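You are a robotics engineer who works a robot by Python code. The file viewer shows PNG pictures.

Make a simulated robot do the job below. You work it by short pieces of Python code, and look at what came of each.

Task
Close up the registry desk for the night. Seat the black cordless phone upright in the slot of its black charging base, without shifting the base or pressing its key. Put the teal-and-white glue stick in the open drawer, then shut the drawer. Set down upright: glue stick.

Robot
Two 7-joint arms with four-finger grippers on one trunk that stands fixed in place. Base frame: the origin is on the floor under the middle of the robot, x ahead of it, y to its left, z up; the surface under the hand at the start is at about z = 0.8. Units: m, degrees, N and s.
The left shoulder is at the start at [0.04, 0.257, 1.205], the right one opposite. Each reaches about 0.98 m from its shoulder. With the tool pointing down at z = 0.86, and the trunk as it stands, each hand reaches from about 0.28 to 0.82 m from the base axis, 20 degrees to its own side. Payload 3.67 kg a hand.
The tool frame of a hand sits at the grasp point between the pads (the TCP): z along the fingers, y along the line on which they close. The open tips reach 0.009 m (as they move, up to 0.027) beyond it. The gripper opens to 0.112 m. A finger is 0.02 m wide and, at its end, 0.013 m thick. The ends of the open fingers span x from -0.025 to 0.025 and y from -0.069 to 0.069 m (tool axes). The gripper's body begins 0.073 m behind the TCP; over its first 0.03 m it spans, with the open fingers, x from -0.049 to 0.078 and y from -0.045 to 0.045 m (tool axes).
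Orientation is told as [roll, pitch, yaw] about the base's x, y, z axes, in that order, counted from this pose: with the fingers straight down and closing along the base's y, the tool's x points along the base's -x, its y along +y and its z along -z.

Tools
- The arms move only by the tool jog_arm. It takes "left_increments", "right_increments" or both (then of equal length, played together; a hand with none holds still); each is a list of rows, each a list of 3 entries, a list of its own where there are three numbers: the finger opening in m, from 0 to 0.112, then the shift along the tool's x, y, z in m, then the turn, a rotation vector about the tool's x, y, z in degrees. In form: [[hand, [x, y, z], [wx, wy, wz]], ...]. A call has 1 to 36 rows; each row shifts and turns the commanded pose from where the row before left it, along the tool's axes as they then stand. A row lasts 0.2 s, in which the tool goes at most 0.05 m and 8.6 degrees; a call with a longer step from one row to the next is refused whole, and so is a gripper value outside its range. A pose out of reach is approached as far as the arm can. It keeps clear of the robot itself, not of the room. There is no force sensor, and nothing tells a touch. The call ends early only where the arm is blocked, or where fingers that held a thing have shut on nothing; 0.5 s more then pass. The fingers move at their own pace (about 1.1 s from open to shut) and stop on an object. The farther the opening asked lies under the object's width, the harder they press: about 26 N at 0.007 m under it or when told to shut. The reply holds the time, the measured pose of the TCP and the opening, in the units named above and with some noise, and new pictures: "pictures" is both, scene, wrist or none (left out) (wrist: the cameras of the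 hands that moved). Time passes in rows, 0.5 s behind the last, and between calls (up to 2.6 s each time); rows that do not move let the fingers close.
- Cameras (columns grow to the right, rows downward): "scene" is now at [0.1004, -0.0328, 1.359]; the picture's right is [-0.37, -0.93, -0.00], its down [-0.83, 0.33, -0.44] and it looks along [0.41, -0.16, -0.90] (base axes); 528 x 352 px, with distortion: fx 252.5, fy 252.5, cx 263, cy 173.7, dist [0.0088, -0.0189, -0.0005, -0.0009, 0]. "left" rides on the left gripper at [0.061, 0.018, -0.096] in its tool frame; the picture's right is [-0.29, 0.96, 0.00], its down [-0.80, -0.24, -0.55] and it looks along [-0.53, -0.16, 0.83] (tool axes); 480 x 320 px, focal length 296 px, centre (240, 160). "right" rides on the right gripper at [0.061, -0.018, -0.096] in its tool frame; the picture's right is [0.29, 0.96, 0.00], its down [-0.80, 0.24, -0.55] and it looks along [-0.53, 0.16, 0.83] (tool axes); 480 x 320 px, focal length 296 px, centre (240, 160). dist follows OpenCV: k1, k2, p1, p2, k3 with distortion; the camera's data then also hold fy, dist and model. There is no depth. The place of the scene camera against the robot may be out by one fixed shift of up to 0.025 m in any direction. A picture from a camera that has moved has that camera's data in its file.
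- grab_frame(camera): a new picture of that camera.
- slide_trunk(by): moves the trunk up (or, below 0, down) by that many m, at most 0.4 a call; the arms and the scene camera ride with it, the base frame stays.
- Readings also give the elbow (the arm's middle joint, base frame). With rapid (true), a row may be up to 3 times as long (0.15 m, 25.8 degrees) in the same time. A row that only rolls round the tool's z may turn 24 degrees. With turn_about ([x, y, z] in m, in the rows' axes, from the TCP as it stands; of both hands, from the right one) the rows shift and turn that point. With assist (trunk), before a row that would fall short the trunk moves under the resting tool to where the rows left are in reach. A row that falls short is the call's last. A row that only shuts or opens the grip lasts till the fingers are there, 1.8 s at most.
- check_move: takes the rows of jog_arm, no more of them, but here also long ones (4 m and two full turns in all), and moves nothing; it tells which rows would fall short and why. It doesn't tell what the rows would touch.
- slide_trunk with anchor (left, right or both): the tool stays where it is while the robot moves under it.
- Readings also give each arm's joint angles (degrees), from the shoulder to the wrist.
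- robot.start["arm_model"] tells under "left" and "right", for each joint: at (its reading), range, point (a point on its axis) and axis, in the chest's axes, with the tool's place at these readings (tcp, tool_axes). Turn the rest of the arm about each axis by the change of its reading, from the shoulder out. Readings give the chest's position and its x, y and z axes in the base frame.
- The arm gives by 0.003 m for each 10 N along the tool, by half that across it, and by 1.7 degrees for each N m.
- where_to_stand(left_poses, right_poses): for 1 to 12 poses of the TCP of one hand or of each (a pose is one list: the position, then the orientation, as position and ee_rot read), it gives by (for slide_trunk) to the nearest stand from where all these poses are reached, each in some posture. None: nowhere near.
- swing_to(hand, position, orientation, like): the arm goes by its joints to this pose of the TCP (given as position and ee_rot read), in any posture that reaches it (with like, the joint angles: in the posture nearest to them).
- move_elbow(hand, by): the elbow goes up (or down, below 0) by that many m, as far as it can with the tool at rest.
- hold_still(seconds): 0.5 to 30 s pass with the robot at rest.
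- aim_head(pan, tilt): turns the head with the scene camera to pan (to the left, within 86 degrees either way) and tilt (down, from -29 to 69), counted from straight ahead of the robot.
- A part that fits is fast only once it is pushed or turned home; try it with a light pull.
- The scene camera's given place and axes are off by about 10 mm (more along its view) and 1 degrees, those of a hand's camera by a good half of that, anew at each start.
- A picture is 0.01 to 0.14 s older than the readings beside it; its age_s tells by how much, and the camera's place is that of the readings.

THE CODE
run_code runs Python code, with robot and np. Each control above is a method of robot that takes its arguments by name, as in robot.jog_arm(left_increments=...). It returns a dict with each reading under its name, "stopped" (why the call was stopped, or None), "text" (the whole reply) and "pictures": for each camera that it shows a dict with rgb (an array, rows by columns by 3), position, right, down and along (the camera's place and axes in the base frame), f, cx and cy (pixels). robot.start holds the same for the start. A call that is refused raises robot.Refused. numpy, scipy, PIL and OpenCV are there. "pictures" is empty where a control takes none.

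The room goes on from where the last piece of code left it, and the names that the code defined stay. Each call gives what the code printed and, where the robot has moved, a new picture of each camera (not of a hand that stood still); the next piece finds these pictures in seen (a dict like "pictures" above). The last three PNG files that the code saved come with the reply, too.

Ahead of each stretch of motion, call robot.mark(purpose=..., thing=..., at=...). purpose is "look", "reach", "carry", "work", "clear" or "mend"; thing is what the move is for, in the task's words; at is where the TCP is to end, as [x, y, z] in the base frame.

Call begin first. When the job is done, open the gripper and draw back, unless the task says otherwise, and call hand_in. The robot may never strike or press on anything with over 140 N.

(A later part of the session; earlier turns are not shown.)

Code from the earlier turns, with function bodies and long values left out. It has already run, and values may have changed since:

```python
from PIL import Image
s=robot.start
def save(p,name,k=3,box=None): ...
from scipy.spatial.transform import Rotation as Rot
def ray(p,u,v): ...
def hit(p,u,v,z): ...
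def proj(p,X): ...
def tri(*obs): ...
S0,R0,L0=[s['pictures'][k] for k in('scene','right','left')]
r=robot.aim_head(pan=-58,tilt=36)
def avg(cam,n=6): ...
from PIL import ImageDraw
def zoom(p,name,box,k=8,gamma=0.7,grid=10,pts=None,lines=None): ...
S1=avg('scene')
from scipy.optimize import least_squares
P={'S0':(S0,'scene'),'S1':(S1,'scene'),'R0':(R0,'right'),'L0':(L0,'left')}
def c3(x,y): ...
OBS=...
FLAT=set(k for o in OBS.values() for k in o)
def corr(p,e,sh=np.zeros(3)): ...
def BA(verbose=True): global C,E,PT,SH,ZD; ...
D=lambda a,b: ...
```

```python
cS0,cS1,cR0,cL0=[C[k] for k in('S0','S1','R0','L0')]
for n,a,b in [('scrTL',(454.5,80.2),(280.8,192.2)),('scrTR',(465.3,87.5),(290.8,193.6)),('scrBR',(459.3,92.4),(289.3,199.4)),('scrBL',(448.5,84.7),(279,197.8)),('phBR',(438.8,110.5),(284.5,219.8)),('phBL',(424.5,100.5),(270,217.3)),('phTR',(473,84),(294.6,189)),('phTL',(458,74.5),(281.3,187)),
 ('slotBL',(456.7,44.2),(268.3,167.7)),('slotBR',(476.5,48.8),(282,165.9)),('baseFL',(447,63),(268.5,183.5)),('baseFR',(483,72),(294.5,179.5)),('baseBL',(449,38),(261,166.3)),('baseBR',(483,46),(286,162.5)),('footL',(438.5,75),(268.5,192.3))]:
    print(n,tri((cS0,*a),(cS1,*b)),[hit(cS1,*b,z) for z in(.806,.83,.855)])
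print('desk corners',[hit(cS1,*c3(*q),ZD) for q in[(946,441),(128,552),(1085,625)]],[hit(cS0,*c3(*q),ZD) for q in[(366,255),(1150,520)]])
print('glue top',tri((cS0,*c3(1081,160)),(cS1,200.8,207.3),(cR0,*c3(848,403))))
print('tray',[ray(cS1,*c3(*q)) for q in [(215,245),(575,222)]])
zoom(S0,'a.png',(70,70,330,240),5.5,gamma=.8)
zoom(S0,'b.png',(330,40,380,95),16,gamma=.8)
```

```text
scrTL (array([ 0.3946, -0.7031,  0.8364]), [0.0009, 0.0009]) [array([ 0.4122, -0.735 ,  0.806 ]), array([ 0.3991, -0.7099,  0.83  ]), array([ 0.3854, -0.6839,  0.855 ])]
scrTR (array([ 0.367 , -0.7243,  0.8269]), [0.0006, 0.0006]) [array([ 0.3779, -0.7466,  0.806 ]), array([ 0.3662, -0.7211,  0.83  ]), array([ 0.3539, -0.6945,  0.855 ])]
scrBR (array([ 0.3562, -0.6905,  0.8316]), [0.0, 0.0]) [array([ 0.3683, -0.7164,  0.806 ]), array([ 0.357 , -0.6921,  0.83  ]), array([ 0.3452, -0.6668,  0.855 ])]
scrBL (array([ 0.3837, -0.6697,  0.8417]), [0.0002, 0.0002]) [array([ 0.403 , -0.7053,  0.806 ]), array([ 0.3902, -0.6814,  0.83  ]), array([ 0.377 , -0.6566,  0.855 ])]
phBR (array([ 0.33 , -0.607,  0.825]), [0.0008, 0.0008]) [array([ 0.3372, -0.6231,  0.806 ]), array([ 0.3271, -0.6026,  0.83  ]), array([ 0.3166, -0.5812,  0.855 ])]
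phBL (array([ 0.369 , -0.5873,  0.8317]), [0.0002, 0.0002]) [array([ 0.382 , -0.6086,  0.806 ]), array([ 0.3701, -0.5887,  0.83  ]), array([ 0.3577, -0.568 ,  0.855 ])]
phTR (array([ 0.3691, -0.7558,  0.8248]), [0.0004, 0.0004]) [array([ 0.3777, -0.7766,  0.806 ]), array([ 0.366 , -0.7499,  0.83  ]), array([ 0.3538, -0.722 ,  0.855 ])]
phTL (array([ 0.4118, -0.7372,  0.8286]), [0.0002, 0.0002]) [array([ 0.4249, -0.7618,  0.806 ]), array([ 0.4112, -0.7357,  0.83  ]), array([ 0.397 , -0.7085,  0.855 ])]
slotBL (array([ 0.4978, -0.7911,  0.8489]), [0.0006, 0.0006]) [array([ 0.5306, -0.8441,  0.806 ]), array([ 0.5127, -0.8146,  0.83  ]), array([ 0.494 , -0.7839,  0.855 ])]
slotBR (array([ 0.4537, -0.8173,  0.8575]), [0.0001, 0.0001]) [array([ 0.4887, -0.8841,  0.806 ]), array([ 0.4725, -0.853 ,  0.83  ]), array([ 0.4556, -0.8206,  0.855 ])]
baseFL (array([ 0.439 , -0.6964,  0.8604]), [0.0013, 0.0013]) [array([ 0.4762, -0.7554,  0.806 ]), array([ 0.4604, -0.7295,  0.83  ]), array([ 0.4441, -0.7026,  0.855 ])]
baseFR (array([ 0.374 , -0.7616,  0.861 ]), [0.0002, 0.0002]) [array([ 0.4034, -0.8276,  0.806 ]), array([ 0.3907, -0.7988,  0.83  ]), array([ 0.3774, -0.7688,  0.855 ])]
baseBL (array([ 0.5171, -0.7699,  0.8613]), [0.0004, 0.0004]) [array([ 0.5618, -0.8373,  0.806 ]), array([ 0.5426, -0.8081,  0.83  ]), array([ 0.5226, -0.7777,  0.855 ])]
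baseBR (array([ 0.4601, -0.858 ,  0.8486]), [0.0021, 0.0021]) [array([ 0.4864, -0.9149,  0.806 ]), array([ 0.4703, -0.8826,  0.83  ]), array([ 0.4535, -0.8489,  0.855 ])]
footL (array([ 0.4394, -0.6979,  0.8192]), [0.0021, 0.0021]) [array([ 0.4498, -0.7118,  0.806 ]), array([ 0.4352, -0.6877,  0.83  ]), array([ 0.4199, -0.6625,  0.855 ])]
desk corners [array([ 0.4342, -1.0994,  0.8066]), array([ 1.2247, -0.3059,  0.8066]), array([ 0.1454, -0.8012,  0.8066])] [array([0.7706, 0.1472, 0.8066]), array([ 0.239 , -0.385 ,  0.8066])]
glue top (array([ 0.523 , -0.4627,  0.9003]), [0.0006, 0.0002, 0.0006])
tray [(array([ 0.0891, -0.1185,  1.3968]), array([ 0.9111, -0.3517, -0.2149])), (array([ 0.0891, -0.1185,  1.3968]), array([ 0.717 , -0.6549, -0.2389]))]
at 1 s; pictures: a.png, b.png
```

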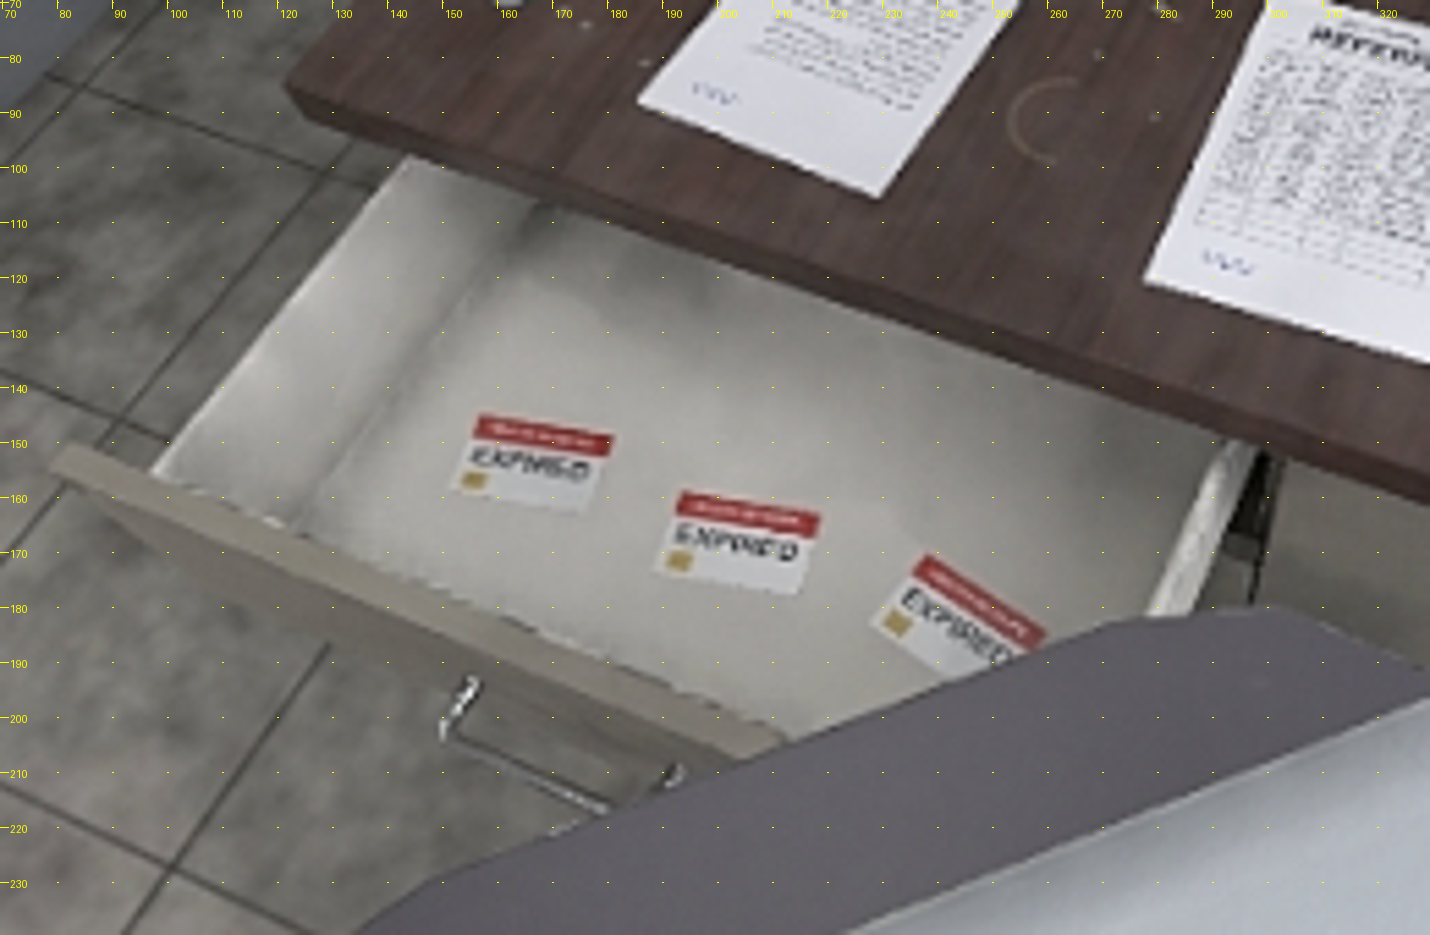

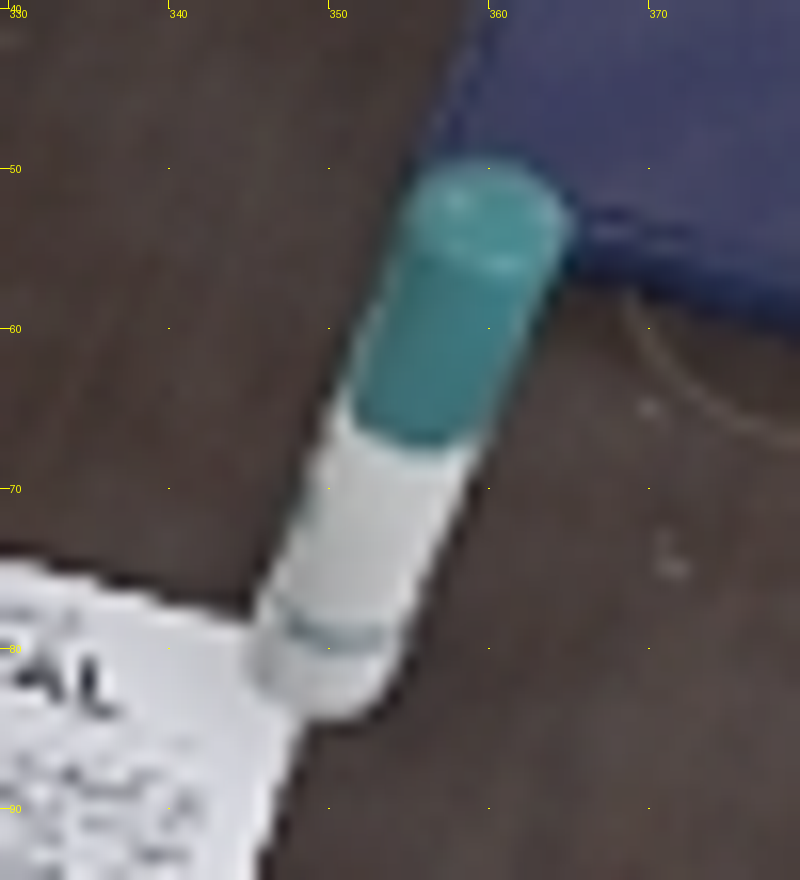

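```python
from scipy.spatial.transform import Slerp
from scipy.interpolate import PchipInterpolator, CubicSpline
A_=np.array([1,-1,0])/2**.5;B_=np.array([1,1,0])/2**.5;Z_=np.array([0,0,1.])
ab=lambda X:np.array([X@A_,X@B_,X[2]])
xyz=lambda a,b,z:a*A_+b*B_+z*Z_
RD=np.diag([-1.,1,-1])
def Rof(e): return Rot.from_euler('xyz',e,degrees=True).as_matrix()@RD
def eof(R): return Rot.from_matrix(R@RD).as_euler('xyz',degrees=True)
def pose(r,h): return np.array(r[h+'_position']),Rof(r[h+'_ee_rot'])
def rows_of(p,R,path):
    out=[]
    for w,q,Q in path:
        out.append([float(w),(R.T@(q-p)).tolist(),Rot.from_matrix(R.T@Q).as_rotvec(degrees=True).tolist()]);p,R=q,Q
    return out
def stat(rows): print(len(rows),'rows; max',max(np.linalg.norm(x[1]) for x in rows).round(4),max(np.linalg.norm(x[2]) for x in rows).round(2))
AM=s['arm_model']
def FK(h,q,r=None):
    m=AM[h];T=np.eye(4);pts=[]
    for i in range(7):
        pt=np.array(m['point'][i]);pts.append((T@np.r_[pt,1])[:3])
        Ri=Rot.from_rotvec(np.array(m['axis'][i])*np.radians(q[i]-m['at'][i])).as_matrix()
        Ti=np.eye(4);Ti[:3,:3]=Ri;Ti[:3,3]=pt-Ri@pt;T=T@Ti
    r=r or s;cp=np.array(r['chest position']);CA=np.array(r['chest axes']).T
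    return cp+CA@(T@np.r_[m['tcp'],1])[:3],CA@T[:3,:3]@np.array(m['tool_axes']).T,[cp+CA@x for x in pts]
def IK(h,p,R,q0,w=1e-4):
    lo,hi=np.array(AM[h]['range']).T;q0=np.clip(q0,lo+.1,hi-.1)
    def f(q):
        a,b,_=FK(h,q);return np.r_[a-p,.3*Rot.from_matrix(b@R.T).as_rotvec(),w*(q-q0)]
    so=least_squares(f,q0,bounds=(lo,hi));return so.x,np.linalg.norm(so.fun[:6])
print(FK('right',r['right_joint angles'])[:2])
o,d=ray(cS1,*c3(968,400))
for a in(1.09,1.12,1.15): print('corner',ab(o+d*(a-o@A_)/(d@A_)))
Rg=Rof([0,-20,105]);print(Rg)
Ri=Rof([0,70,135]);print(Ri)
p0,Q0=pose(r,'right')
way=[(np.array([.37,-.76,1.02]),Rof([0,0,30])),(np.array([.39,-.74,.94]),Rg),(np.array([.38,-.705,.84]),Rg),(np.array([.39,-.70,.97]),Rof([0,10,115])),(np.array([.46,-.79,1.0]),Ri),(np.array([.46,-.79,.92]),Ri)]
q=np.array(r['right_joint angles']);pp,RR=p0,Q0
for p1,R1 in way:
    sl=Slerp([0,1],Rot.from_matrix([RR,R1]))
    for t in np.linspace(.1,1,10): q,e=IK('right',pp+(p1-pp)*t,sl(t).as_matrix(),q)
    print(q.round(0),round(e,4),'elbow',FK('right',q)[2][3],ab(FK('right',q)[2][3]));pp,RR=p1,R1
c=robot.check_move(right_increments=rows_of(p0,Q0,[(.08,a,b) for a,b in way]));print(c)
```

```text
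(array([ 0.4667, -0.5207,  1.0486]), array([[-1.    , -0.001 ,  0.0025],
       [-0.001 ,  1.    , -0.0004],
       [-0.0025, -0.0004, -1.    ]]))
corner [ 1.09   -0.5008  0.8697]
corner [ 1.12   -0.5161  0.8529]
corner [ 1.15   -0.5313  0.8361]
[[ 0.2432 -0.9659 -0.0885]
 [-0.9077 -0.2588  0.3304]
 [-0.342  -0.     -0.9397]]
[[ 0.2418 -0.7071  0.6645]
 [-0.2418 -0.7071 -0.6645]
 [ 0.9397 -0.     -0.342 ]]
[ 27. 112. -43.  84. 111. -78. -51.] 0.0 elbow [ 0.0129 -0.5919  1.3122] [ 0.4277 -0.4094  1.3122]
[  32.   91.  -42.   65.  110.  -95. -132.] 0.0001 elbow [ 0.0693 -0.6088  1.2043] [ 0.4795 -0.3815  1.2043]
[  26.   91.  -50.   70.  116.  -80. -132.] 0.0 elbow [ 0.0678 -0.6088  1.1963] [ 0.4785 -0.3826  1.1963]
[  28.  114.  -48.  101.   99.  -64. -118.] 0.0 elbow [ 0.0034 -0.5881  1.3209] [ 0.4182 -0.4134  1.3209]
[ 43. 112. -75. 109.  -0. -40. -63.] 0.0001 elbow [-0.0247 -0.5939  1.2866] [ 0.4025 -0.4374  1.2866]
[ 43. 105. -82. 104. -12. -42. -52.] 0.0 elbow [ 0.0049 -0.6052  1.2498] [ 0.4314 -0.4244  1.2498]
{'stopped': None, 'text': 'every row is in reach', 'every row is in reach': '', 'pictures': {}}
at 1 s; pictures: scene
```

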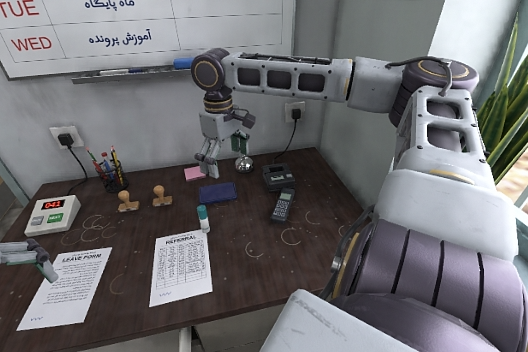

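```python
CMD={h:(*pose(r,h),0.112) for h in('left','right')}
def plan(h,way,v=.04,w=7.5,n=None,ramp=.25):
    """way: [(pos,R,width)] -> smooth list of (width,pos,R)"""
    p,R,wd=CMD[h];W=[(p,R,wd)]+[(np.array(a,float),b,c) for a,b,c in way]
    d=[max(np.linalg.norm(b[0]-a[0])/v,np.degrees(Rot.from_matrix(a[1].T@b[1]).magnitude())/w,1e-3) for a,b in zip(W,W[1:])]
    t=np.r_[0,np.cumsum(d)];T=t[-1]
    fp=PchipInterpolator(t,[x[0] for x in W]);fw=PchipInterpolator(t,[x[2] for x in W])
    qs=Rot.from_matrix([x[1] for x in W]).as_quat()
    for i in range(1,len(qs)):
        if qs[i]@qs[i-1]<0: qs[i]*=-1
    fq=PchipInterpolator(t,qs) if len(W)>2 else None;sl=Slerp(t,Rot.from_quat(qs))
    def ease(u):
        k=1/(1-ramp)
        return k*u*u/(2*ramp) if u<ramp else (1-k*(1-u)**2/(2*ramp) if u>1-ramp else k*(u-ramp/2))
    N=n or max(2,int(np.ceil(T/(1-ramp))))
    while True:
        ts=[min(T,T*ease(i/N)) for i in range(1,N+1)]
        path=[(float(np.clip(fw(x),0,.112)),fp(x),(Rot.from_quat(fq(x)) if fq else sl(x)).as_matrix()) for x in ts]
        rows=rows_of(p,R,path)
        if n or (max(np.linalg.norm(x[1]) for x in rows)<.049 and max(np.linalg.norm(x[2]) for x in rows)<8.5): return rows,path
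        N+=1
def go(pictures='none',**kw):
    global r
    args={h+'_increments':v[0] for h,v in kw.items()}
    r=robot.jog_arm(**args) if pictures=='none' else robot.jog_arm(pictures=pictures,**args)
    print('stopped',r['stopped'],'t',r['time'],'chest',r['chest position'])
    if r['stopped'] or 'short' in r['text']: print(r['text'])
    for h,v in kw.items():
        wd,p,R=v[1][-1];CMD[h]=(p,R,wd)
        pm,Rm=pose(r,h)
        print(h,pm,r[h+'_ee_rot'],'w',r[h+'_width'],'err',pm-p,Rot.from_matrix(Rm@R.T).as_rotvec(degrees=True).round(2),'\n q',r[h+'_joint angles'],'elbow ab',ab(np.array(r[h+'_elbow'])))
    return r
def chk(**kw):
    for h,v in kw.items(): stat(v[0])
    print(robot.check_move(**{h+'_increments':v[0] for h,v in kw.items()})['text'])
pl=plan('right',[([.365,-.755,1.01],Rof([0,0,38]),.112)])
chk(right=pl)
robot.mark(purpose="reach",thing="black cordless phone",at=[.375,-.69,.84])
go(right=pl)
R1=avg('right',4);zoom(R1,'a.png',(0,0,480,320),3,grid=20)
```

```text
9 rows; max 0.038 5.61
every row is in reach
stopped None t 4.0 chest [0.0041, -0.0034, 1.2043]
right [ 0.3631 -0.7545  1.0117] [-0.1, -0.2, 37.9] w 0.112 err [-0.0019  0.0005  0.0017] [ 0.04 -0.22 -0.1 ] 
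 q [-27.1, 69.3, 51.5, 87.3, 69.3, -110.1, -57.9] elbow ab [ 0.4303 -0.411   1.1079]
at 4 s; pictures: scene, right, a.png
```

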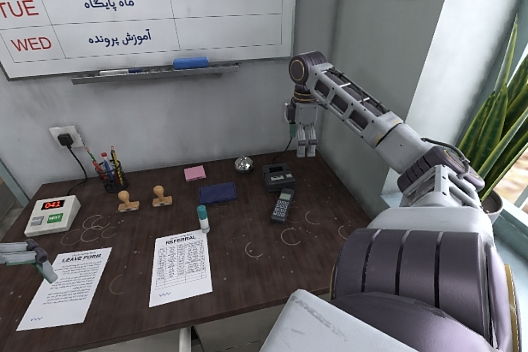

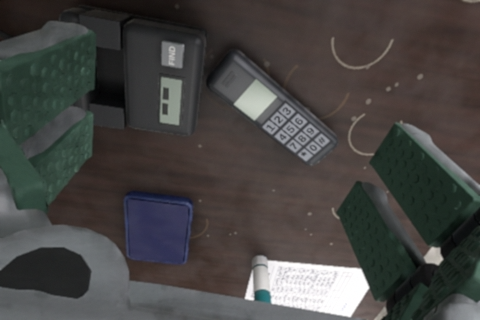

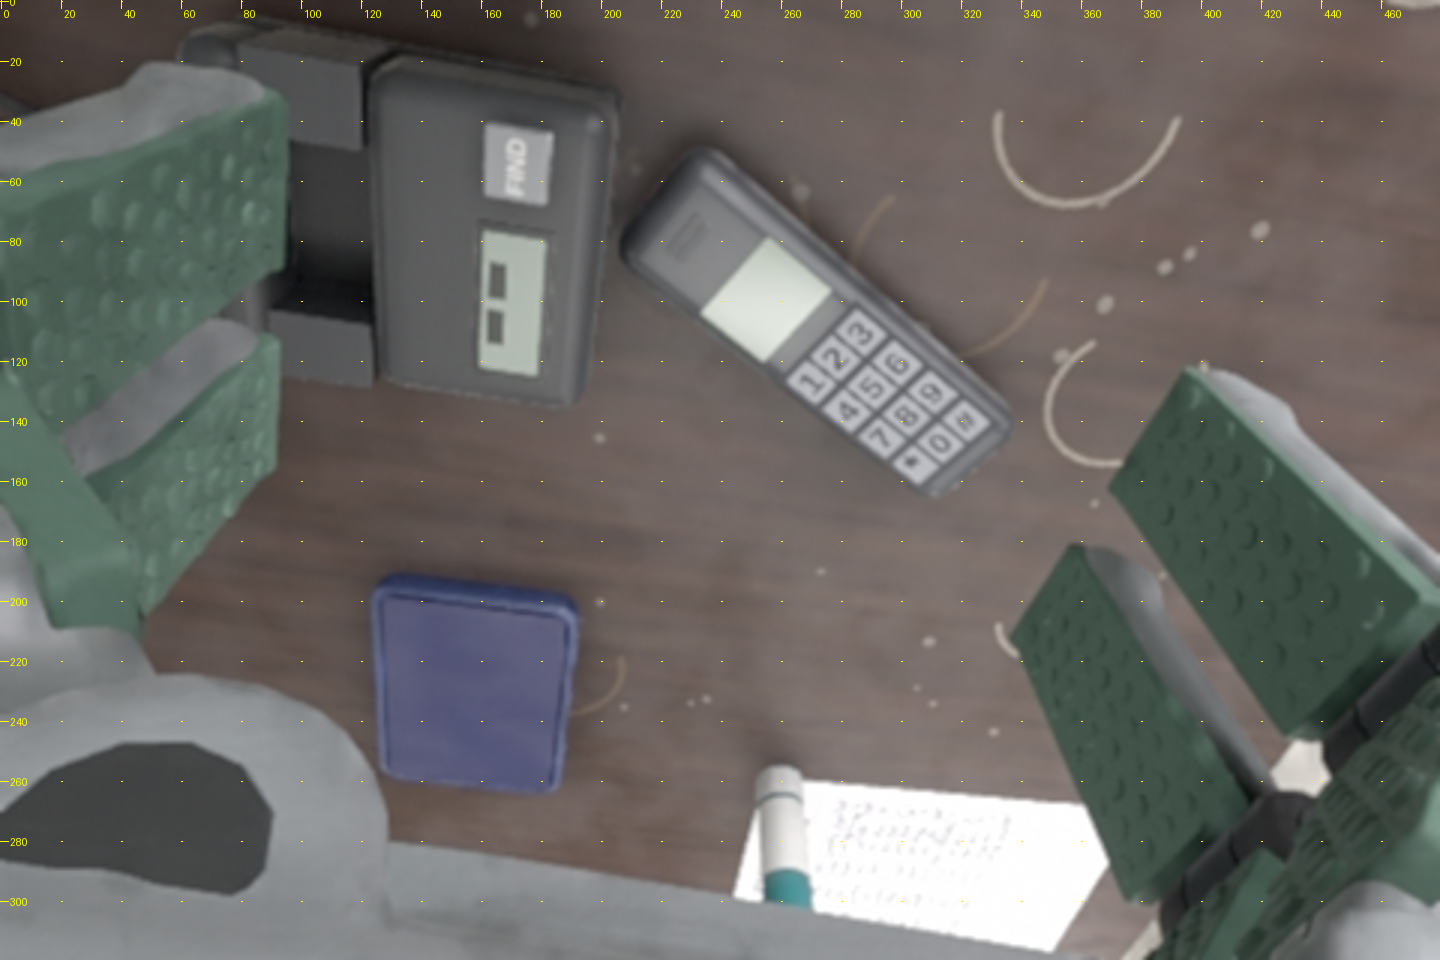

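```python
def blob(p,u,v,rad=3):
    g=p.get('rgbf',p['rgb']).astype(float).mean(2)
    for it in range(3):
        i,j=int(round(v)),int(round(u));w=g[i-rad:i+rad+1,j-rad:j+rad+1]
        if w.shape!=(2*rad+1,)*2: return None
        w=w-np.median(w);pk=w.max();w=np.clip(w-.35*pk,0,None)
        yy,xx=np.mgrid[i-rad:i+rad+1,j-rad:j+rad+1];u,v=(w*xx).sum()/w.sum(),(w*yy).sum()/w.sum()
    return u,v,pk
P['R1']=(R1,'right');OBS['R1']={}
cR1=corr(R1,E['right'])
sp=[(600,438),(821,571),(928,641),(933,703),(917,688),(994,731),(624,707),(600,602),(1105,304),(1165,267),(1260,230),(800,192),(531,19)]
for i,q in enumerate(sp):
    n='s%d'%i;u,v,pk=blob(R1,*c3(*q),5);OBS['R1'][n]=(u,v);FLAT.add(n);X=hit(cR1,u,v,ZD)
    for k in('S0','S1','R0'):
        uv=proj(C[k],X)[0]
        if not(5<uv[0]<(475 if k=='R0' else 523) and 5<uv[1]<315): continue
        b=blob(P[k][0],*uv,4 if k=='R0' else 3)
        print(n,k,uv,np.array(b[:2])-uv,round(b[2]))
        if b[2]>12 and np.linalg.norm(np.array(b[:2])-uv)<3.5: OBS[k][n]=b[:2]
zoom(R1,'a.png',(50,0,220,145),8)
zoom(R1,'b.png',(195,35,350,175),8)
```

```text
s0 S0 [425.7917  72.8398] [-1.2308  0.1602] 28
s0 S1 [260.5552 194.8402] [-0.9375  1.1598] 12
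s1 S0 [402.1704  92.2209] [-1.9327  0.3201] 10
s1 S1 [251.7984 217.6897] [-1.1119  1.3103] 27
s2 S0 [386.4076 104.1109] [-1.8843  0.8364] 43
s2 S1 [244.943  233.6046] [-1.3894  1.3954] 35
s3 S0 [371.5194 103.2432] [-2.8933  0.9114] 22
s3 S1 [232.8997 239.1187] [-0.3826  0.4021] 29
s3 R0 [291.4112   9.8238] [-4.5558 -0.5106] 33
s4 S0 [371.5194 103.2432] [-2.8933  0.9114] 22
s4 S1 [232.8997 239.1187] [-0.3826  0.4021] 29
s4 R0 [291.4112   9.8238] [-4.5558 -0.5106] 33
s5 S0 [362.2832 111.8547] [-2.0736  1.1453] 45
s5 S1 [228.8895 250.9474] [-1.6797  1.9739] 43
s5 R0 [332.9029   5.5563] [6.2848 2.4674] 38
s6 S0 [371.8221  65.0032] [-1.1671 -0.0868] 24
s6 S1 [218.2089 207.0957] [-1.1639  0.9043] 32
s6 R0 [188.1711  99.1551] [4.4173 1.4911] 30
s7 S0 [395.4766  66.9299] [-3.0103  3.2616] 9
s7 S1 [236.9745 200.3808] [-3.8428 -4.784 ] 21
s7 R0 [141.1585  56.4527] [4.7927 1.6134] 35
s8 S0 [452.3013 127.0793] [-1.1213  0.9207] 50
s8 S1 [300.5003 226.3823] [-0.6554  1.506 ] 39
s9 S0 [458.6693 133.5719] [0.037  2.4525] 37
s9 S1 [307.3934 229.0204] [0.9187 2.2855] 33
s10 S0 [465.3907 143.9218] [3.1458 8.6192] 14
s10 S1 [316.2717 234.5205] [-0.6407  1.4795] 51
s11 S0 [463.5086  97.5051] [-2.9085 -1.3128] 23
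s11 S1 [294.6533 200.4567] [-5.9557 -3.8782] 76
s12 S0 [478.4303  78.7118] [-0.5689 -0.7307] 7
s12 S1 [295.9167 182.8478] [-5.3887 -6.8478] 68
at 4 s; pictures: a.png, b.png
```

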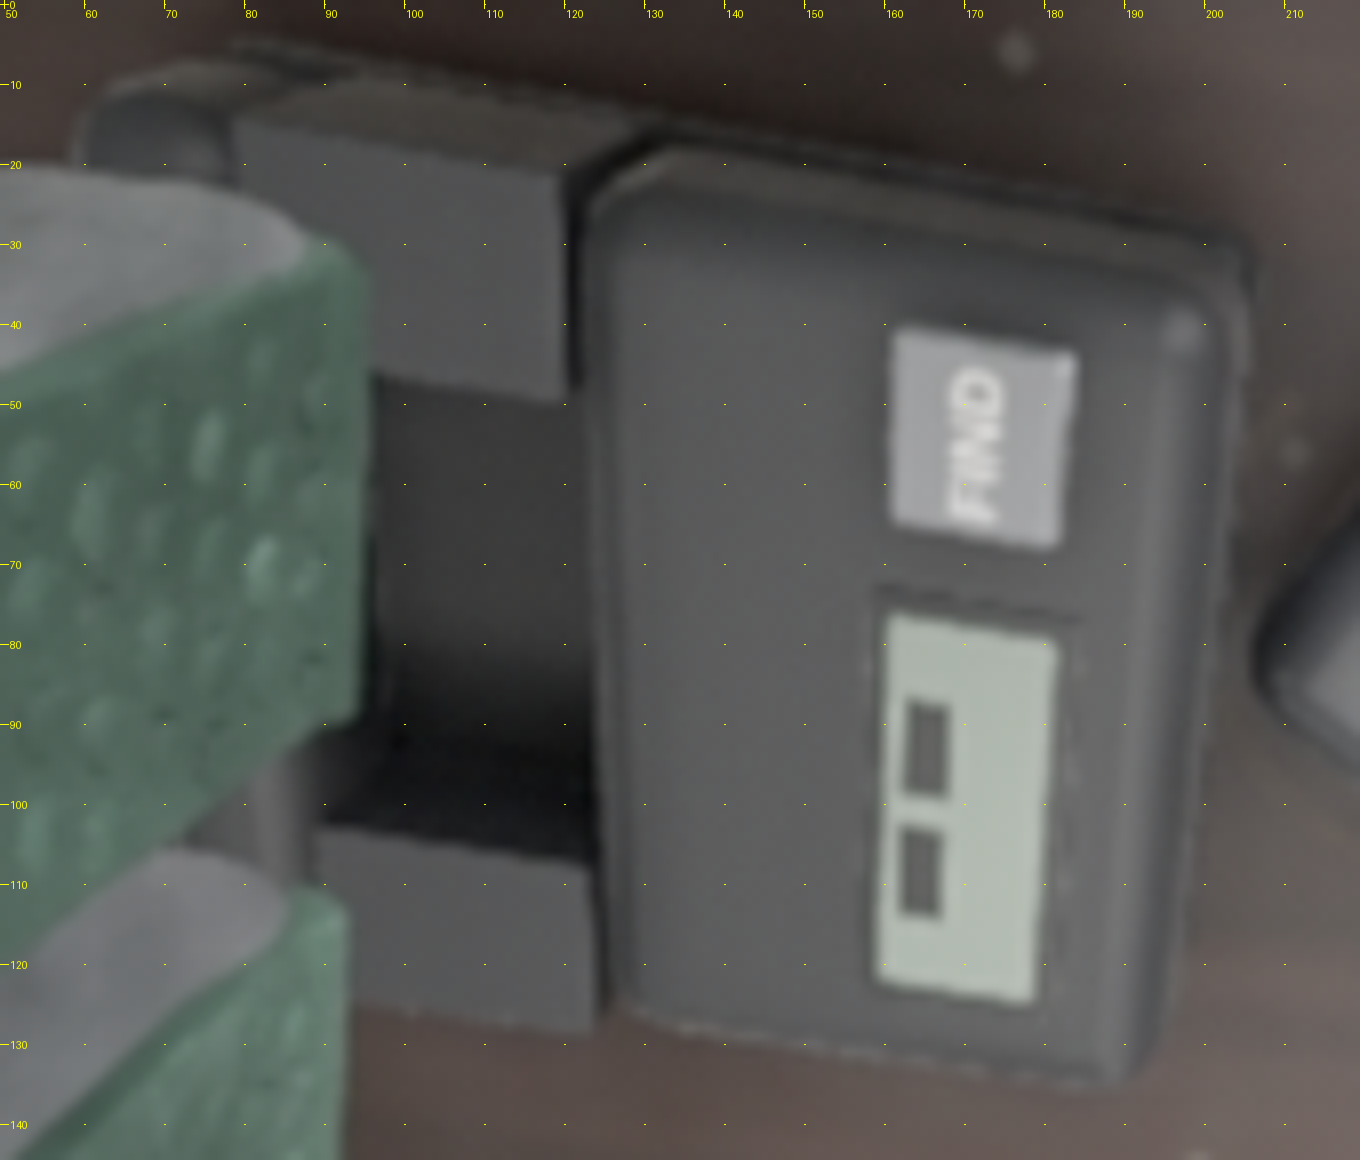

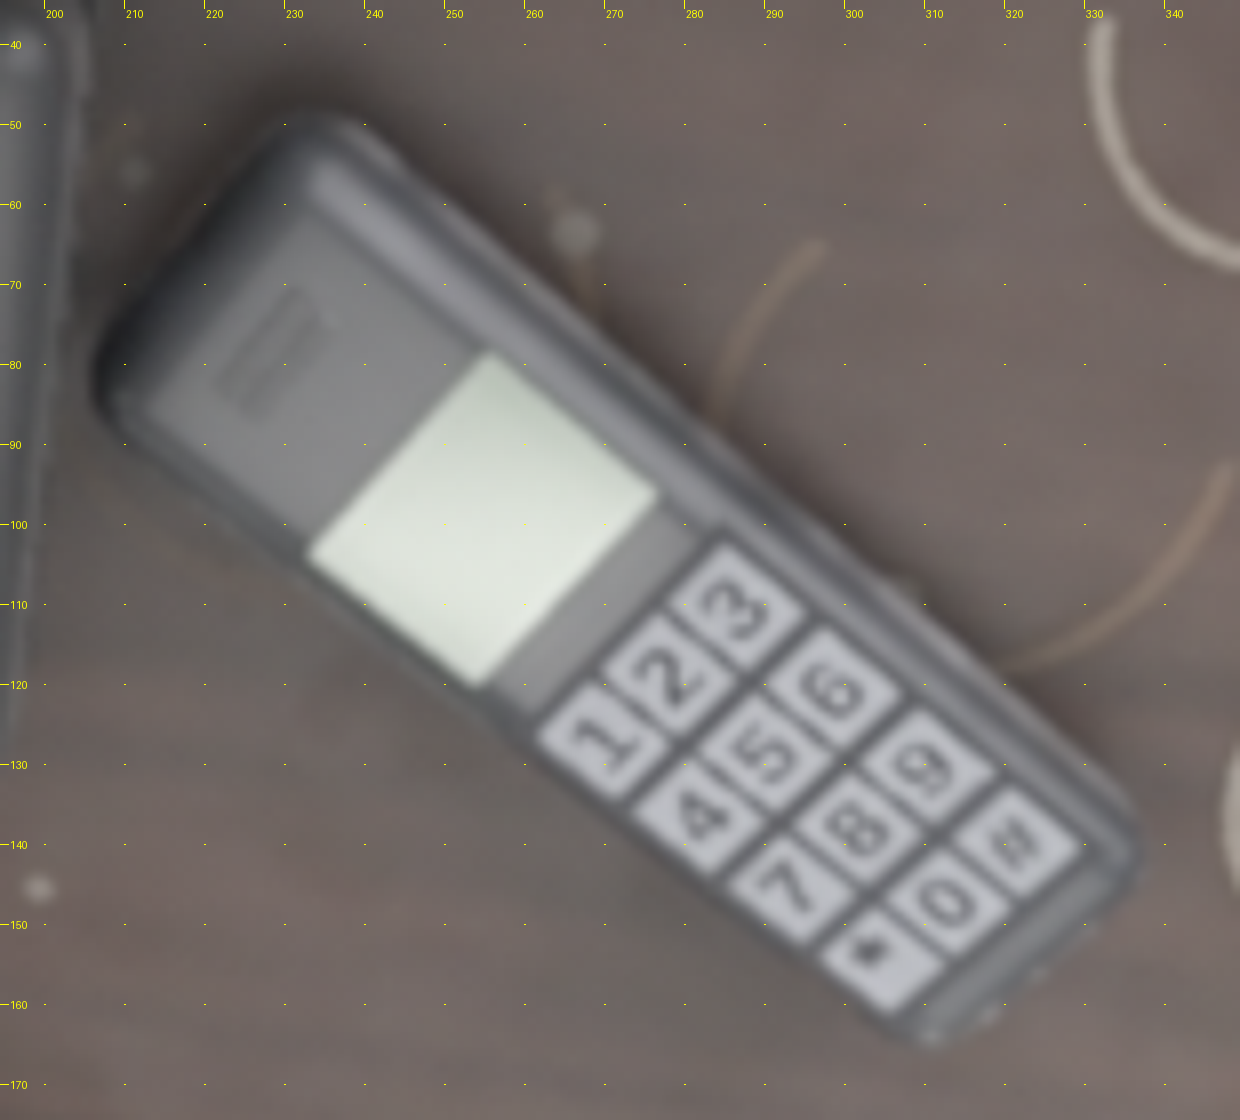

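```python
for k in OBS:
    for n in ['s3','s4','s9','s11']: OBS[k].pop(n,None)
for n,q1,q0 in [('s3',(933,703),(902,40)),('s4',(917,688),(862,29)),('s5',(994,731),(1019,25)),('s6',(624,707),(579,303)),('s7',(600,602),(439,175))]:
    OBS['R1'][n]=blob(R1,*c3(*q1),3)[:2];OBS['R0'][n]=blob(R0,*c3(*q0),4)[:2]
OBS['R1']['rTL']=c3(733,897)
OBS['R1'].pop('rTL')
OBS['R1'].update(s11=(266.4,63.5),s12=(176.5,6));OBS['S1'].update(s11=(293.9,201),s12=(295.2,183));OBS['S0'].update(s11=(462.5,97.8))
for n,a,b,c in [('scrTL',(454.5,80.2),(280.8,192.2),(232.4,103.8)),('scrTR',(465.3,87.5),(290.8,193.6),(255.7,78.2)),('scrBR',(459.3,92.4),(289.3,199.4),(276.9,96.1)),('scrBL',(448.5,84.7),(279,197.8),(253.8,120.6)),
  ('dspBL',(452.6,55),(270.2,176.4),(158.8,122.1)),('dspBR',(470.4,59.4),(282.6,174.5),(160.3,75.8)),('dspFR',(470,64.5),(284,178.4),(181.9,79.7)),('dspFL',(452,60),(271.3,180.3),(178.7,124.9))]:
    OBS['S0'][n]=a;OBS['S1'][n]=b;OBS['R1'][n]=c
OBS['S0']['gtop']=(359.8,53);OBS['S1']['gtop']=(200.8,207.3);OBS['R0']['gtop']=c3(848,403)
BA()
print(D('rTL','rBL'),D('rBL','rBR'),D('lTL','lBL'),D('lBL','lBR'))
```

```text
cost 14.410410830196454 ZD 0.8020451184111265 +- 0.003664709375111899
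{'scene': array([-0.0061,  0.0015,  0.0212, -0.0007, -0.0161,  0.012 ]), 'right': array([ 0.0002,  0.0022, -0.0001,  0.0001,  0.0053, -0.0059]), 'left': array([ 0.0018,  0.0013,  0.0066, -0.0011,  0.0058,  0.0054])} [-0.0141 -0.0035  0.0042]
S1 {'rTL': 0.2, 'rBL': 0.2, 'rBR': 0.2, 'lTL': 0.2, 'lTR': 0.0, 'lBR': 0.2, 'lBL': 0.1, 'd1': 0.1, 'd2': 0.1, 'd3': 0.1, 'd4': 0.1, 'd5': 0.2, 's1': 0.2, 's2': 0.1, 's5': 0.1, 's6': 0.2, 's8': 0.3, 's10': 0.2, 's11': 0.1, 's12': 0.3, 'scrTL': 0.3, 'scrTR': 0.5, 'scrBR': 0.2, 'scrBL': 0.3, 'dspBL': 0.3, 'dspBR': 0.2, 'dspFR': 0.3, 'dspFL': 0.1, 'gtop': 0.1}
S0 {'rTL': 0.2, 'rBL': 0.3, 'rBR': 0.4, 'lTL': 0.2, 'lTR': 0.2, 'lBR': 0.3, 'lBL': 0.3, 'd1': 0.3, 's0': 0.0, 's2': 0.2, 's5': 0.3, 's6': 0.3, 's8': 0.1, 's11': 0.1, 'scrTL': 0.2, 'scrTR': 0.2, 'scrBR': 0.1, 'scrBL': 0.2, 'dspBL': 0.4, 'dspBR': 0.3, 'dspFR': 0.2, 'dspFL': 0.1, 'gtop': 0.1}
R0 {'rTL': 0.5, 'rBL': 0.2, 'rBR': 0.1, 'lTR': 0.3, 'lTL': 0.5, 's3': 0.1, 's4': 0.1, 's5': 0.2, 's6': 0.1, 's7': 0.3, 'gtop': 0.1}
L0 {'rBL': 0.1, 'lBR': 0.3, 'lBL': 0.1, 'lTL': 0.3, 'lTR': 0.1, 'd1': 0.5, 'd2': 0.2, 'd3': 0.1, 'd4': 0.2, 'd5': 0.3}
R1 {'s0': 0.0, 's1': 0.2, 's2': 0.2, 's5': 0.5, 's6': 0.4, 's7': 0.4, 's8': 0.2, 's10': 0.1, 's12': 0.1, 's3': 0.2, 's4': 0.3, 's11': 0.1, 'scrTL': 0.0, 'scrTR': 0.2, 'scrBR': 0.1, 'scrBL': 0.2, 'dspBL': 0.4, 'dspBR': 0.2, 'dspFR': 0.3, 'dspFL': 0.0}
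{'d1': array([ 0.6436, -0.2977,  0.8021]), 'd2': array([ 0.6245, -0.2534,  0.8021]), 'd3': array([ 0.803 , -0.0508,  0.802 ]), 'd4': array([ 0.7745, -0.0592,  0.802 ]), 'd5': array([ 0.7135, -0.0292,  0.8021]), 'dspBL': array([ 0.4651, -0.7433,  0.8487]), 'dspBR': array([ 0.4318, -0.7759,  0.8499]), 'dspFL': array([ 0.4517, -0.7296,  0.8472]), 'dspFR': array([ 0.4186, -0.7623,  0.8485]), 'gtop': array([ 0.5271, -0.4627,  0.8962]), 'lBL': array([ 0.6877, -0.0176,  0.8021]), 'lBR': array([ 0.5773, -0.1148,  0.802 ]), 'lTL': array([ 0.8273, -0.1754,  0.802 ]), 'lTR': array([ 0.7165, -0.2728,  0.802 ]), 'rBL': array([ 0.4793, -0.2169,  0.8021]), 'rBR': array([ 0.379 , -0.3252,  0.8021]), 'rTL': array([ 0.6335, -0.3591,  0.8021]), 's0': array([ 0.4714, -0.6816,  0.802 ]), 's1': array([ 0.4346, -0.572 ,  0.802 ]), 's10': array([ 0.23  , -0.6162,  0.802 ]), 's11': array([ 0.3538, -0.7185,  0.8021]), 's12': array([ 0.3941, -0.81  ,  0.8021]), 's2': array([ 0.415 , -0.5065,  0.802 ]), 's3': array([ 0.4331, -0.4677,  0.802 ]), 's4': array([ 0.4341, -0.4823,  0.802 ]), 's5': array([ 0.417 , -0.4311,  0.802 ]), 's6': array([ 0.5604, -0.554 ,  0.8021]), 's7': array([ 0.5262, -0.6144,  0.8021]), 's8': array([ 0.284 , -0.6207,  0.802 ]), 'scrBL': array([ 0.3933, -0.6831,  0.8274]), 'scrBR': array([ 0.3599, -0.6924,  0.8271]), 'scrTL': array([ 0.401 , -0.7108,  0.8269]), 'scrTR': array([ 0.3675, -0.7196,  0.8275])}
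0.20980900895192037 0.14763770309945 0.21067558107376816 0.14709964794332867
at 4 s; pictures: none, as the robot has not moved
```

```python
cR1=C['R1']
ph={'scrTL':(232.4,103.8),'scrTR':(255.7,78.2),'scrBR':(276.9,96.1),'scrBL':(253.8,120.6),'k1':(261.2,126.7),'k3':(284.9,102),'kH':(329.8,140.2),'kS':(305.7,161.3)}
PH={k:hit(cR1,*v,.8272) for k,v in ph.items()};print(PH)
dirp=(PH['scrTL']+PH['scrTR']-PH['kH']-PH['kS']);dirp/=np.linalg.norm(dirp);print('yaw',np.degrees(np.arctan2(dirp[1],dirp[0])))
lf=np.cross(Z_,dirp);o_=(PH['kH']+PH['kS'])/2
print({k:np.array([(v-o_)@dirp,(v-o_)@lf]) for k,v in PH.items()})
for n,q,z in[('top',(218,65),.812),('top2',(218,65),.82),('bot',(325,155.5),.823),('left',(260,127),.824),('right',(285,89),.806)]:
    v=hit(cR1,*q,z);print(n,(v-o_)@dirp,(v-o_)@lf)
for z in(.843,.847):
  print(z)
  for n,q in dict(sRF=(119.7,49.8),sRm=(96,46),sLF=(123,107.7),sLB=(89,102.3),oRF=(119.2,21.6),oRB=(78.5,14.5),oLF=(123.5,128.7),oLm=(93,124.3),fe1=(122.6,55),fe2=(124.5,100),fr1=(203.5,60),fr2=(196.5,120),bk=(58.5,19)).items(): print(n,ab(hit(cR1,*q,z)))
print({k:ab(PT[k]) for k in PT if k.startswith('dsp')})
print(ab(tri((C['S0'],456.7,44.2),(C['S1'],268.3,167.7),(cR1,89,102.3))[0]))
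print('cam',ab(cR1['position']))
```

```text
{'scrTL': array([ 0.401 , -0.7109,  0.8272]), 'scrTR': array([ 0.3673, -0.7195,  0.8272]), 'scrBR': array([ 0.3599, -0.6924,  0.8272]), 'scrBL': array([ 0.3936, -0.683 ,  0.8272]), 'k1': array([ 0.3911, -0.6726,  0.8272]), 'k3': array([ 0.3565, -0.6824,  0.8272]), 'kH': array([ 0.3387, -0.6163,  0.8272]), 'kS': array([ 0.3732, -0.6065,  0.8272])}
yaw -74.79270086527114
{'scrTL': array([0.1079, 0.0174]), 'scrTR': array([ 0.1073, -0.0174]), 'scrBR': array([ 0.0792, -0.0174]), 'scrBL': array([0.079 , 0.0175]), 'k1': array([0.0683, 0.0178]), 'k3': array([ 0.0687, -0.0181]), 'kH': array([ 0.0002, -0.0179]), 'kS': array([-0.0002,  0.0179])}
top 0.1407684781394459 4.188884569522293e-05
top2 0.1417724402801657 -0.002119914768948481
bot -0.013800706435806482 -0.00025089853207165816
left 0.0677559228612306 0.020045217719944265
right 0.0706713125742506 -0.02382886362817113
0.843
sRF [ 0.8903 -0.2576  0.843 ]
sRm [ 0.9102 -0.2572  0.843 ]
sLF [ 0.8897 -0.2033  0.843 ]
sLB [ 0.9214 -0.2032  0.843 ]
oRF [ 0.8897 -0.2803  0.843 ]
oRB [ 0.9219 -0.2799  0.843 ]
oLF [ 0.8901 -0.1802  0.843 ]
oLm [ 0.9198 -0.1798  0.843 ]
fe1 [ 0.8881 -0.2536  0.843 ]
fe2 [ 0.888  -0.2116  0.843 ]
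fr1 [ 0.8185 -0.2618  0.843 ]
fr2 [ 0.819  -0.2028  0.843 ]
bk [ 0.9384 -0.2735  0.843 ]
0.847
sRF [ 0.889  -0.2588  0.847 ]
sRm [ 0.9085 -0.2585  0.847 ]
sLF [ 0.8883 -0.2053  0.847 ]
sLB [ 0.9195 -0.2052  0.847 ]
oRF [ 0.8883 -0.2812  0.847 ]
oRB [ 0.92   -0.2808  0.847 ]
oLF [ 0.8888 -0.1825  0.847 ]
oLm [ 0.918  -0.1822  0.847 ]
fe1 [ 0.8867 -0.2549  0.847 ]
fe2 [ 0.8867 -0.2135  0.847 ]
fr1 [ 0.8182 -0.263   0.847 ]
fr2 [ 0.8187 -0.2049  0.847 ]
bk [ 0.9363 -0.2745  0.847 ]
{'dspBL': array([ 0.8545, -0.1967,  0.8487]), 'dspBR': array([ 0.854 , -0.2433,  0.8499]), 'dspFL': array([ 0.8353, -0.1966,  0.8472]), 'dspFR': array([ 0.835 , -0.243 ,  0.8485])}
[ 0.9195 -0.2054  0.8432]
cam [ 0.7987 -0.3381  1.107 ]
at 4 s; pictures: none, as the robot has not moved
```

```python
TH=15;yawp=np.degrees(np.arctan2(dirp[1],dirp[0]))+180
Rg=Rof([0,-TH,yawp]);pg=o_+.082*dirp;pg[2]=.8385
CMD['right']=(*pose(r,'right'),.112)
pl=plan('right',[(pg-.065*Rg[:,2],Rg,.068)],w=7)
chk(right=pl)
robot.mark(purpose="reach",thing="black cordless phone",at=pg.tolist())
go(right=pl)
R2=avg('right',4);cR2=corr(R2,E['right'])
zoom(cR2,'a.png',(0,0,480,320),3,grid=20,pts=list(PH.values()))
```

```text
14 rows; max 0.0116 6.55
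every row is in reach
stopped None t 8.4 chest [0.0041, -0.0034, 1.2038]
right [ 0.3802 -0.7066  0.9014] [0.2, -14.8, 105.2] w 0.0671 err [-0.0017  0.0002  0.0001] [-0.24  0.13  0.04] 
 q [-25.7, 72.3, 32.5, 79.7, 85.6, -100.6, -123.1] elbow ab [ 0.4405 -0.4045  1.1099]
at 8 s; pictures: scene, right, a.png
```

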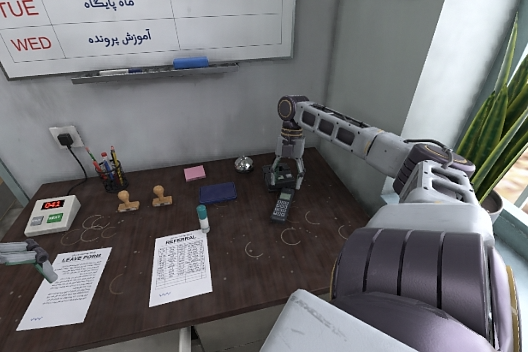

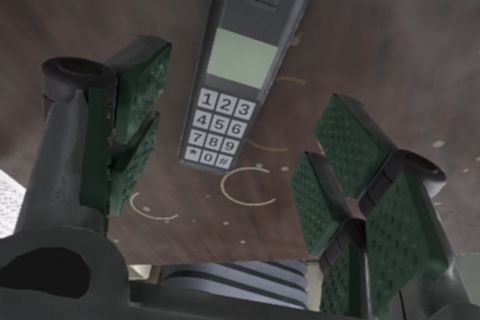

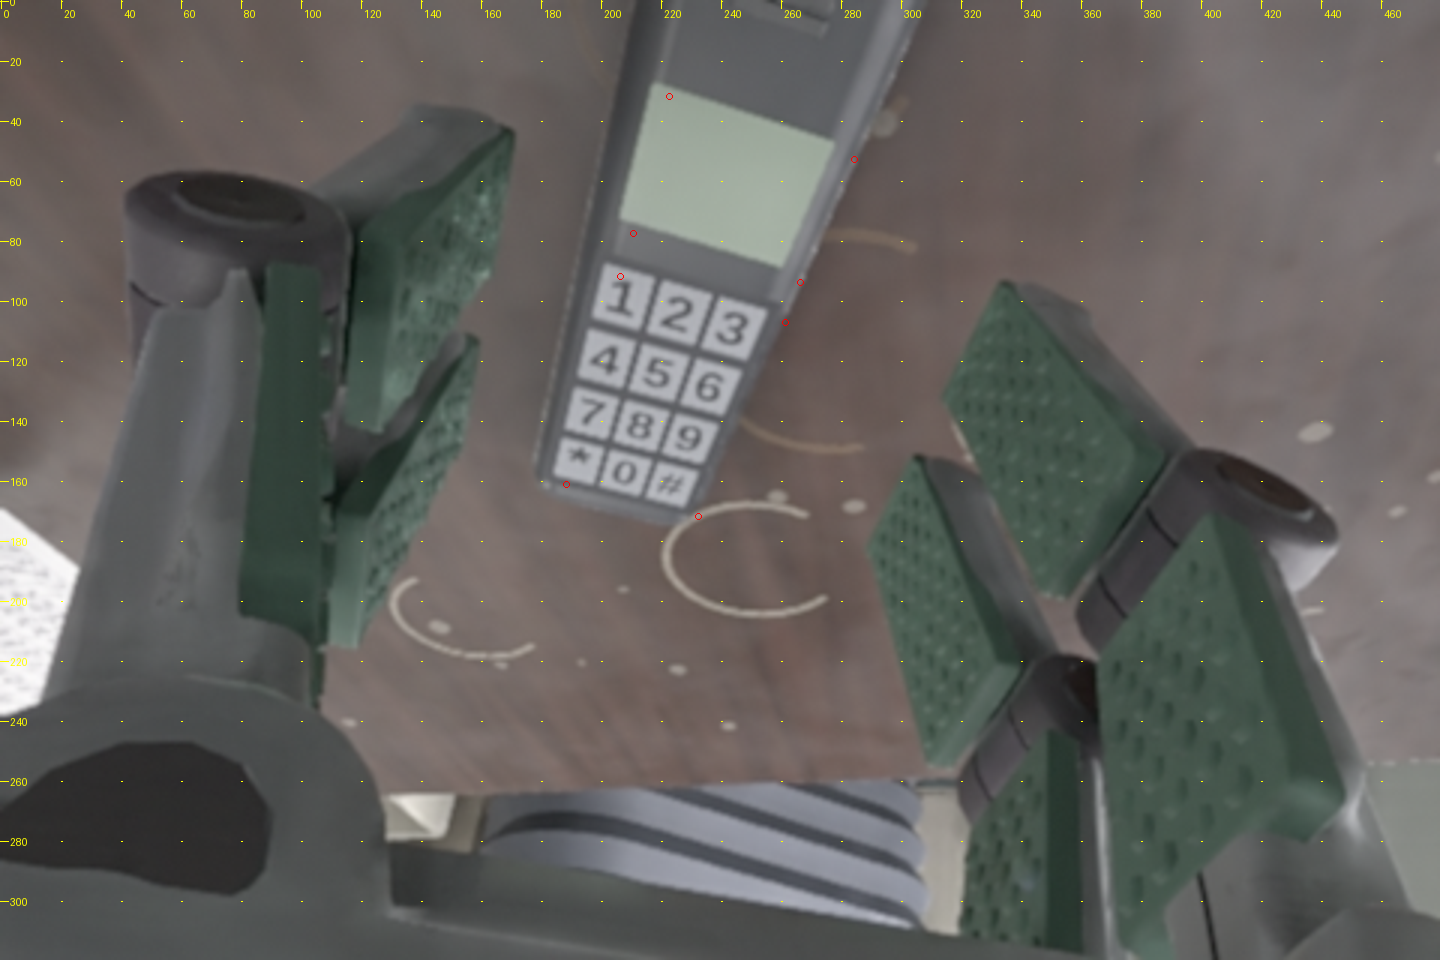

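```python
P['R2']=(R2,'right')
OBS['R2']={k:c3(*v) for k,v in dict(scrTL=(652,83),scrTR=(836,143),scrBR=(783,269),scrBL=(618,218),k1=(604,262),k3=(769,308),kH=(686,507),kS=(551,475)).items()}
for k in('k1','k3','kH','kS'): OBS['R1'][k]=ph[k]
OBS['R2']['s8']=blob(R2,*c3(854,506),5)[:2];OBS['R2']['s11']=c3(884,123)
BA(False)
cR1,cR2=C['R1'],C['R2']
PH={k:PT[k] for k in ph};print(PH)
print(D('rTL','rBL'),D('rBL','rBR'),D('lTL','lBL'),D('lBL','lBR'))
pm,Rm=pose(r,'right')
print({k:Rm.T@(v-pm) for k,v in PH.items()})
# finger tips in tool frame
for n,q,y in[('L1',(513,128),-1),('L1b',(490,275),-1),('L2',(478,337),-1),('L2b',(462,450),-1),('R1',(1001,281),1),('R1b',(942,398),1),('R2',(915,455),1),('R2b',(866,550),1)]:
    o,d=ray(cR2,*c3(*q));o=Rm.T@(o-pm);d=Rm.T@d;print(n,o+d*(y*.0336-o[1])/d[1])
```

```text
cost 17.623062052997064 ZD 0.8009560344404575 +- 0.0038689331358893945
{'scene': array([-0.0049,  0.0007,  0.0211,  0.003 , -0.0124,  0.0166]), 'right': array([ 0.0007,  0.0048,  0.0029,  0.0021,  0.0023, -0.0007]), 'left': array([ 0.0025,  0.0029,  0.011 , -0.0047,  0.0053,  0.0091])} [-0.0092  0.0016 -0.0012]
S1 {'rTL': 0.2, 'rBL': 0.2, 'rBR': 0.2, 'lTL': 0.2, 'lTR': 0.1, 'lBR': 0.2, 'lBL': 0.1, 'd1': 0.1, 'd2': 0.1, 'd3': 0.1, 'd4': 0.1, 'd5': 0.2, 's1': 0.2, 's2': 0.1, 's5': 0.2, 's6': 0.1, 's8': 0.2, 's10': 0.2, 's11': 0.2, 's12': 0.4, 'scrTL': 0.4, 'scrTR': 0.5, 'scrBR': 0.2, 'scrBL': 0.2, 'dspBL': 0.4, 'dspBR': 0.2, 'dspFR': 0.3, 'dspFL': 0.1, 'gtop': 0.1}
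S0 {'rTL': 0.2, 'rBL': 0.3, 'rBR': 0.4, 'lTL': 0.3, 'lTR': 0.2, 'lBR': 0.2, 'lBL': 0.3, 'd1': 0.3, 's0': 0.1, 's2': 0.2, 's5': 0.3, 's6': 0.3, 's8': 0.2, 's11': 0.1, 'scrTL': 0.2, 'scrTR': 0.2, 'scrBR': 0.0, 'scrBL': 0.2, 'dspBL': 0.5, 'dspBR': 0.3, 'dspFR': 0.2, 'dspFL': 0.1, 'gtop': 0.0}
R0 {'rTL': 0.5, 'rBL': 0.3, 'rBR': 0.1, 'lTR': 0.4, 'lTL': 0.4, 's3': 0.1, 's4': 0.1, 's5': 0.1, 's6': 0.2, 's7': 0.5, 'gtop': 0.1}
L0 {'rBL': 0.1, 'lBR': 0.2, 'lBL': 0.1, 'lTL': 0.3, 'lTR': 0.1, 'd1': 0.5, 'd2': 0.2, 'd3': 0.1, 'd4': 0.2, 'd5': 0.3}
R1 {'s0': 0.1, 's1': 0.1, 's2': 0.2, 's5': 0.4, 's6': 0.5, 's7': 0.7, 's8': 0.3, 's10': 0.2, 's12': 0.2, 's3': 0.1, 's4': 0.1, 's11': 0.2, 'scrTL': 0.4, 'scrTR': 0.3, 'scrBR': 0.1, 'scrBL': 0.5, 'dspBL': 0.4, 'dspBR': 0.3, 'dspFR': 0.2, 'dspFL': 0.1, 'k1': 0.1, 'k3': 0.0, 'kH': 0.0, 'kS': 0.3}
R2 {'scrTL': 0.2, 'scrTR': 0.1, 'scrBR': 0.2, 'scrBL': 0.2, 'k1': 0.1, 'k3': 0.0, 'kH': 0.0, 'kS': 0.2, 's8': 0.4, 's11': 0.2}
{'scrTL': array([ 0.4024, -0.7082,  0.8263]), 'scrTR': array([ 0.3694, -0.7169,  0.8263]), 'scrBR': array([ 0.362 , -0.6895,  0.8259]), 'scrBL': array([ 0.3954, -0.6809,  0.826 ]), 'k1': array([ 0.3932, -0.6698,  0.8254]), 'k3': array([ 0.3587, -0.6791,  0.8248]), 'kH': array([ 0.3411, -0.6132,  0.8257]), 'kS': array([ 0.376 , -0.603 ,  0.8254])}
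0.20968107121747312 0.14711724035319615 0.21071562600789234 0.1467079859554354
{'scrTL': array([ 0.0263, -0.0213,  0.0706]), 'scrTR': array([0.026 , 0.0129, 0.0709]), 'scrBR': array([-0.0013,  0.0128,  0.0784]), 'scrBL': array([-0.0009, -0.0217,  0.0782]), 'k1': array([-0.0116, -0.0225,  0.0816]), 'k3': array([-0.0115,  0.0133,  0.0823]), 'kH': array([-0.0778,  0.0129,  0.0988]), 'kS': array([-0.0783, -0.0235,  0.0992])}
L1 [ 0.0281 -0.0336  0.0096]
L1b [ 0.0099 -0.0336  0.0104]
L2 [ 0.0019 -0.0336  0.009 ]
L2b [-0.0171 -0.0336  0.0112]
R1 [0.0235 0.0336 0.0254]
R1b [0.0037 0.0336 0.0257]
R2 [-0.0067  0.0336  0.0252]
R2b [-0.0273  0.0336  0.0259]
at 8 s; pictures: none, as the robot has not moved
```

```python
zoom(R2,'a.png',(110,25,200,170),8,gamma=.6)
zoom(R2,'b.png',(275,80,365,200),8,gamma=.6)
zoom(R1,'c1.png',(60,15,120,170),7,gamma=.6);zoom(R1,'c2.png',(325,110,420,225),7,gamma=.6)
im=Image.new('RGB',(1100,1090));im.paste(Image.open('c1.png'),(0,0));im.paste(Image.open('c2.png'),(430,0))
import os;os.remove('c1.png');os.remove('c2.png');im.save('c.png')
```

```text
at 8 s; pictures: a.png, b.png, c.png
```

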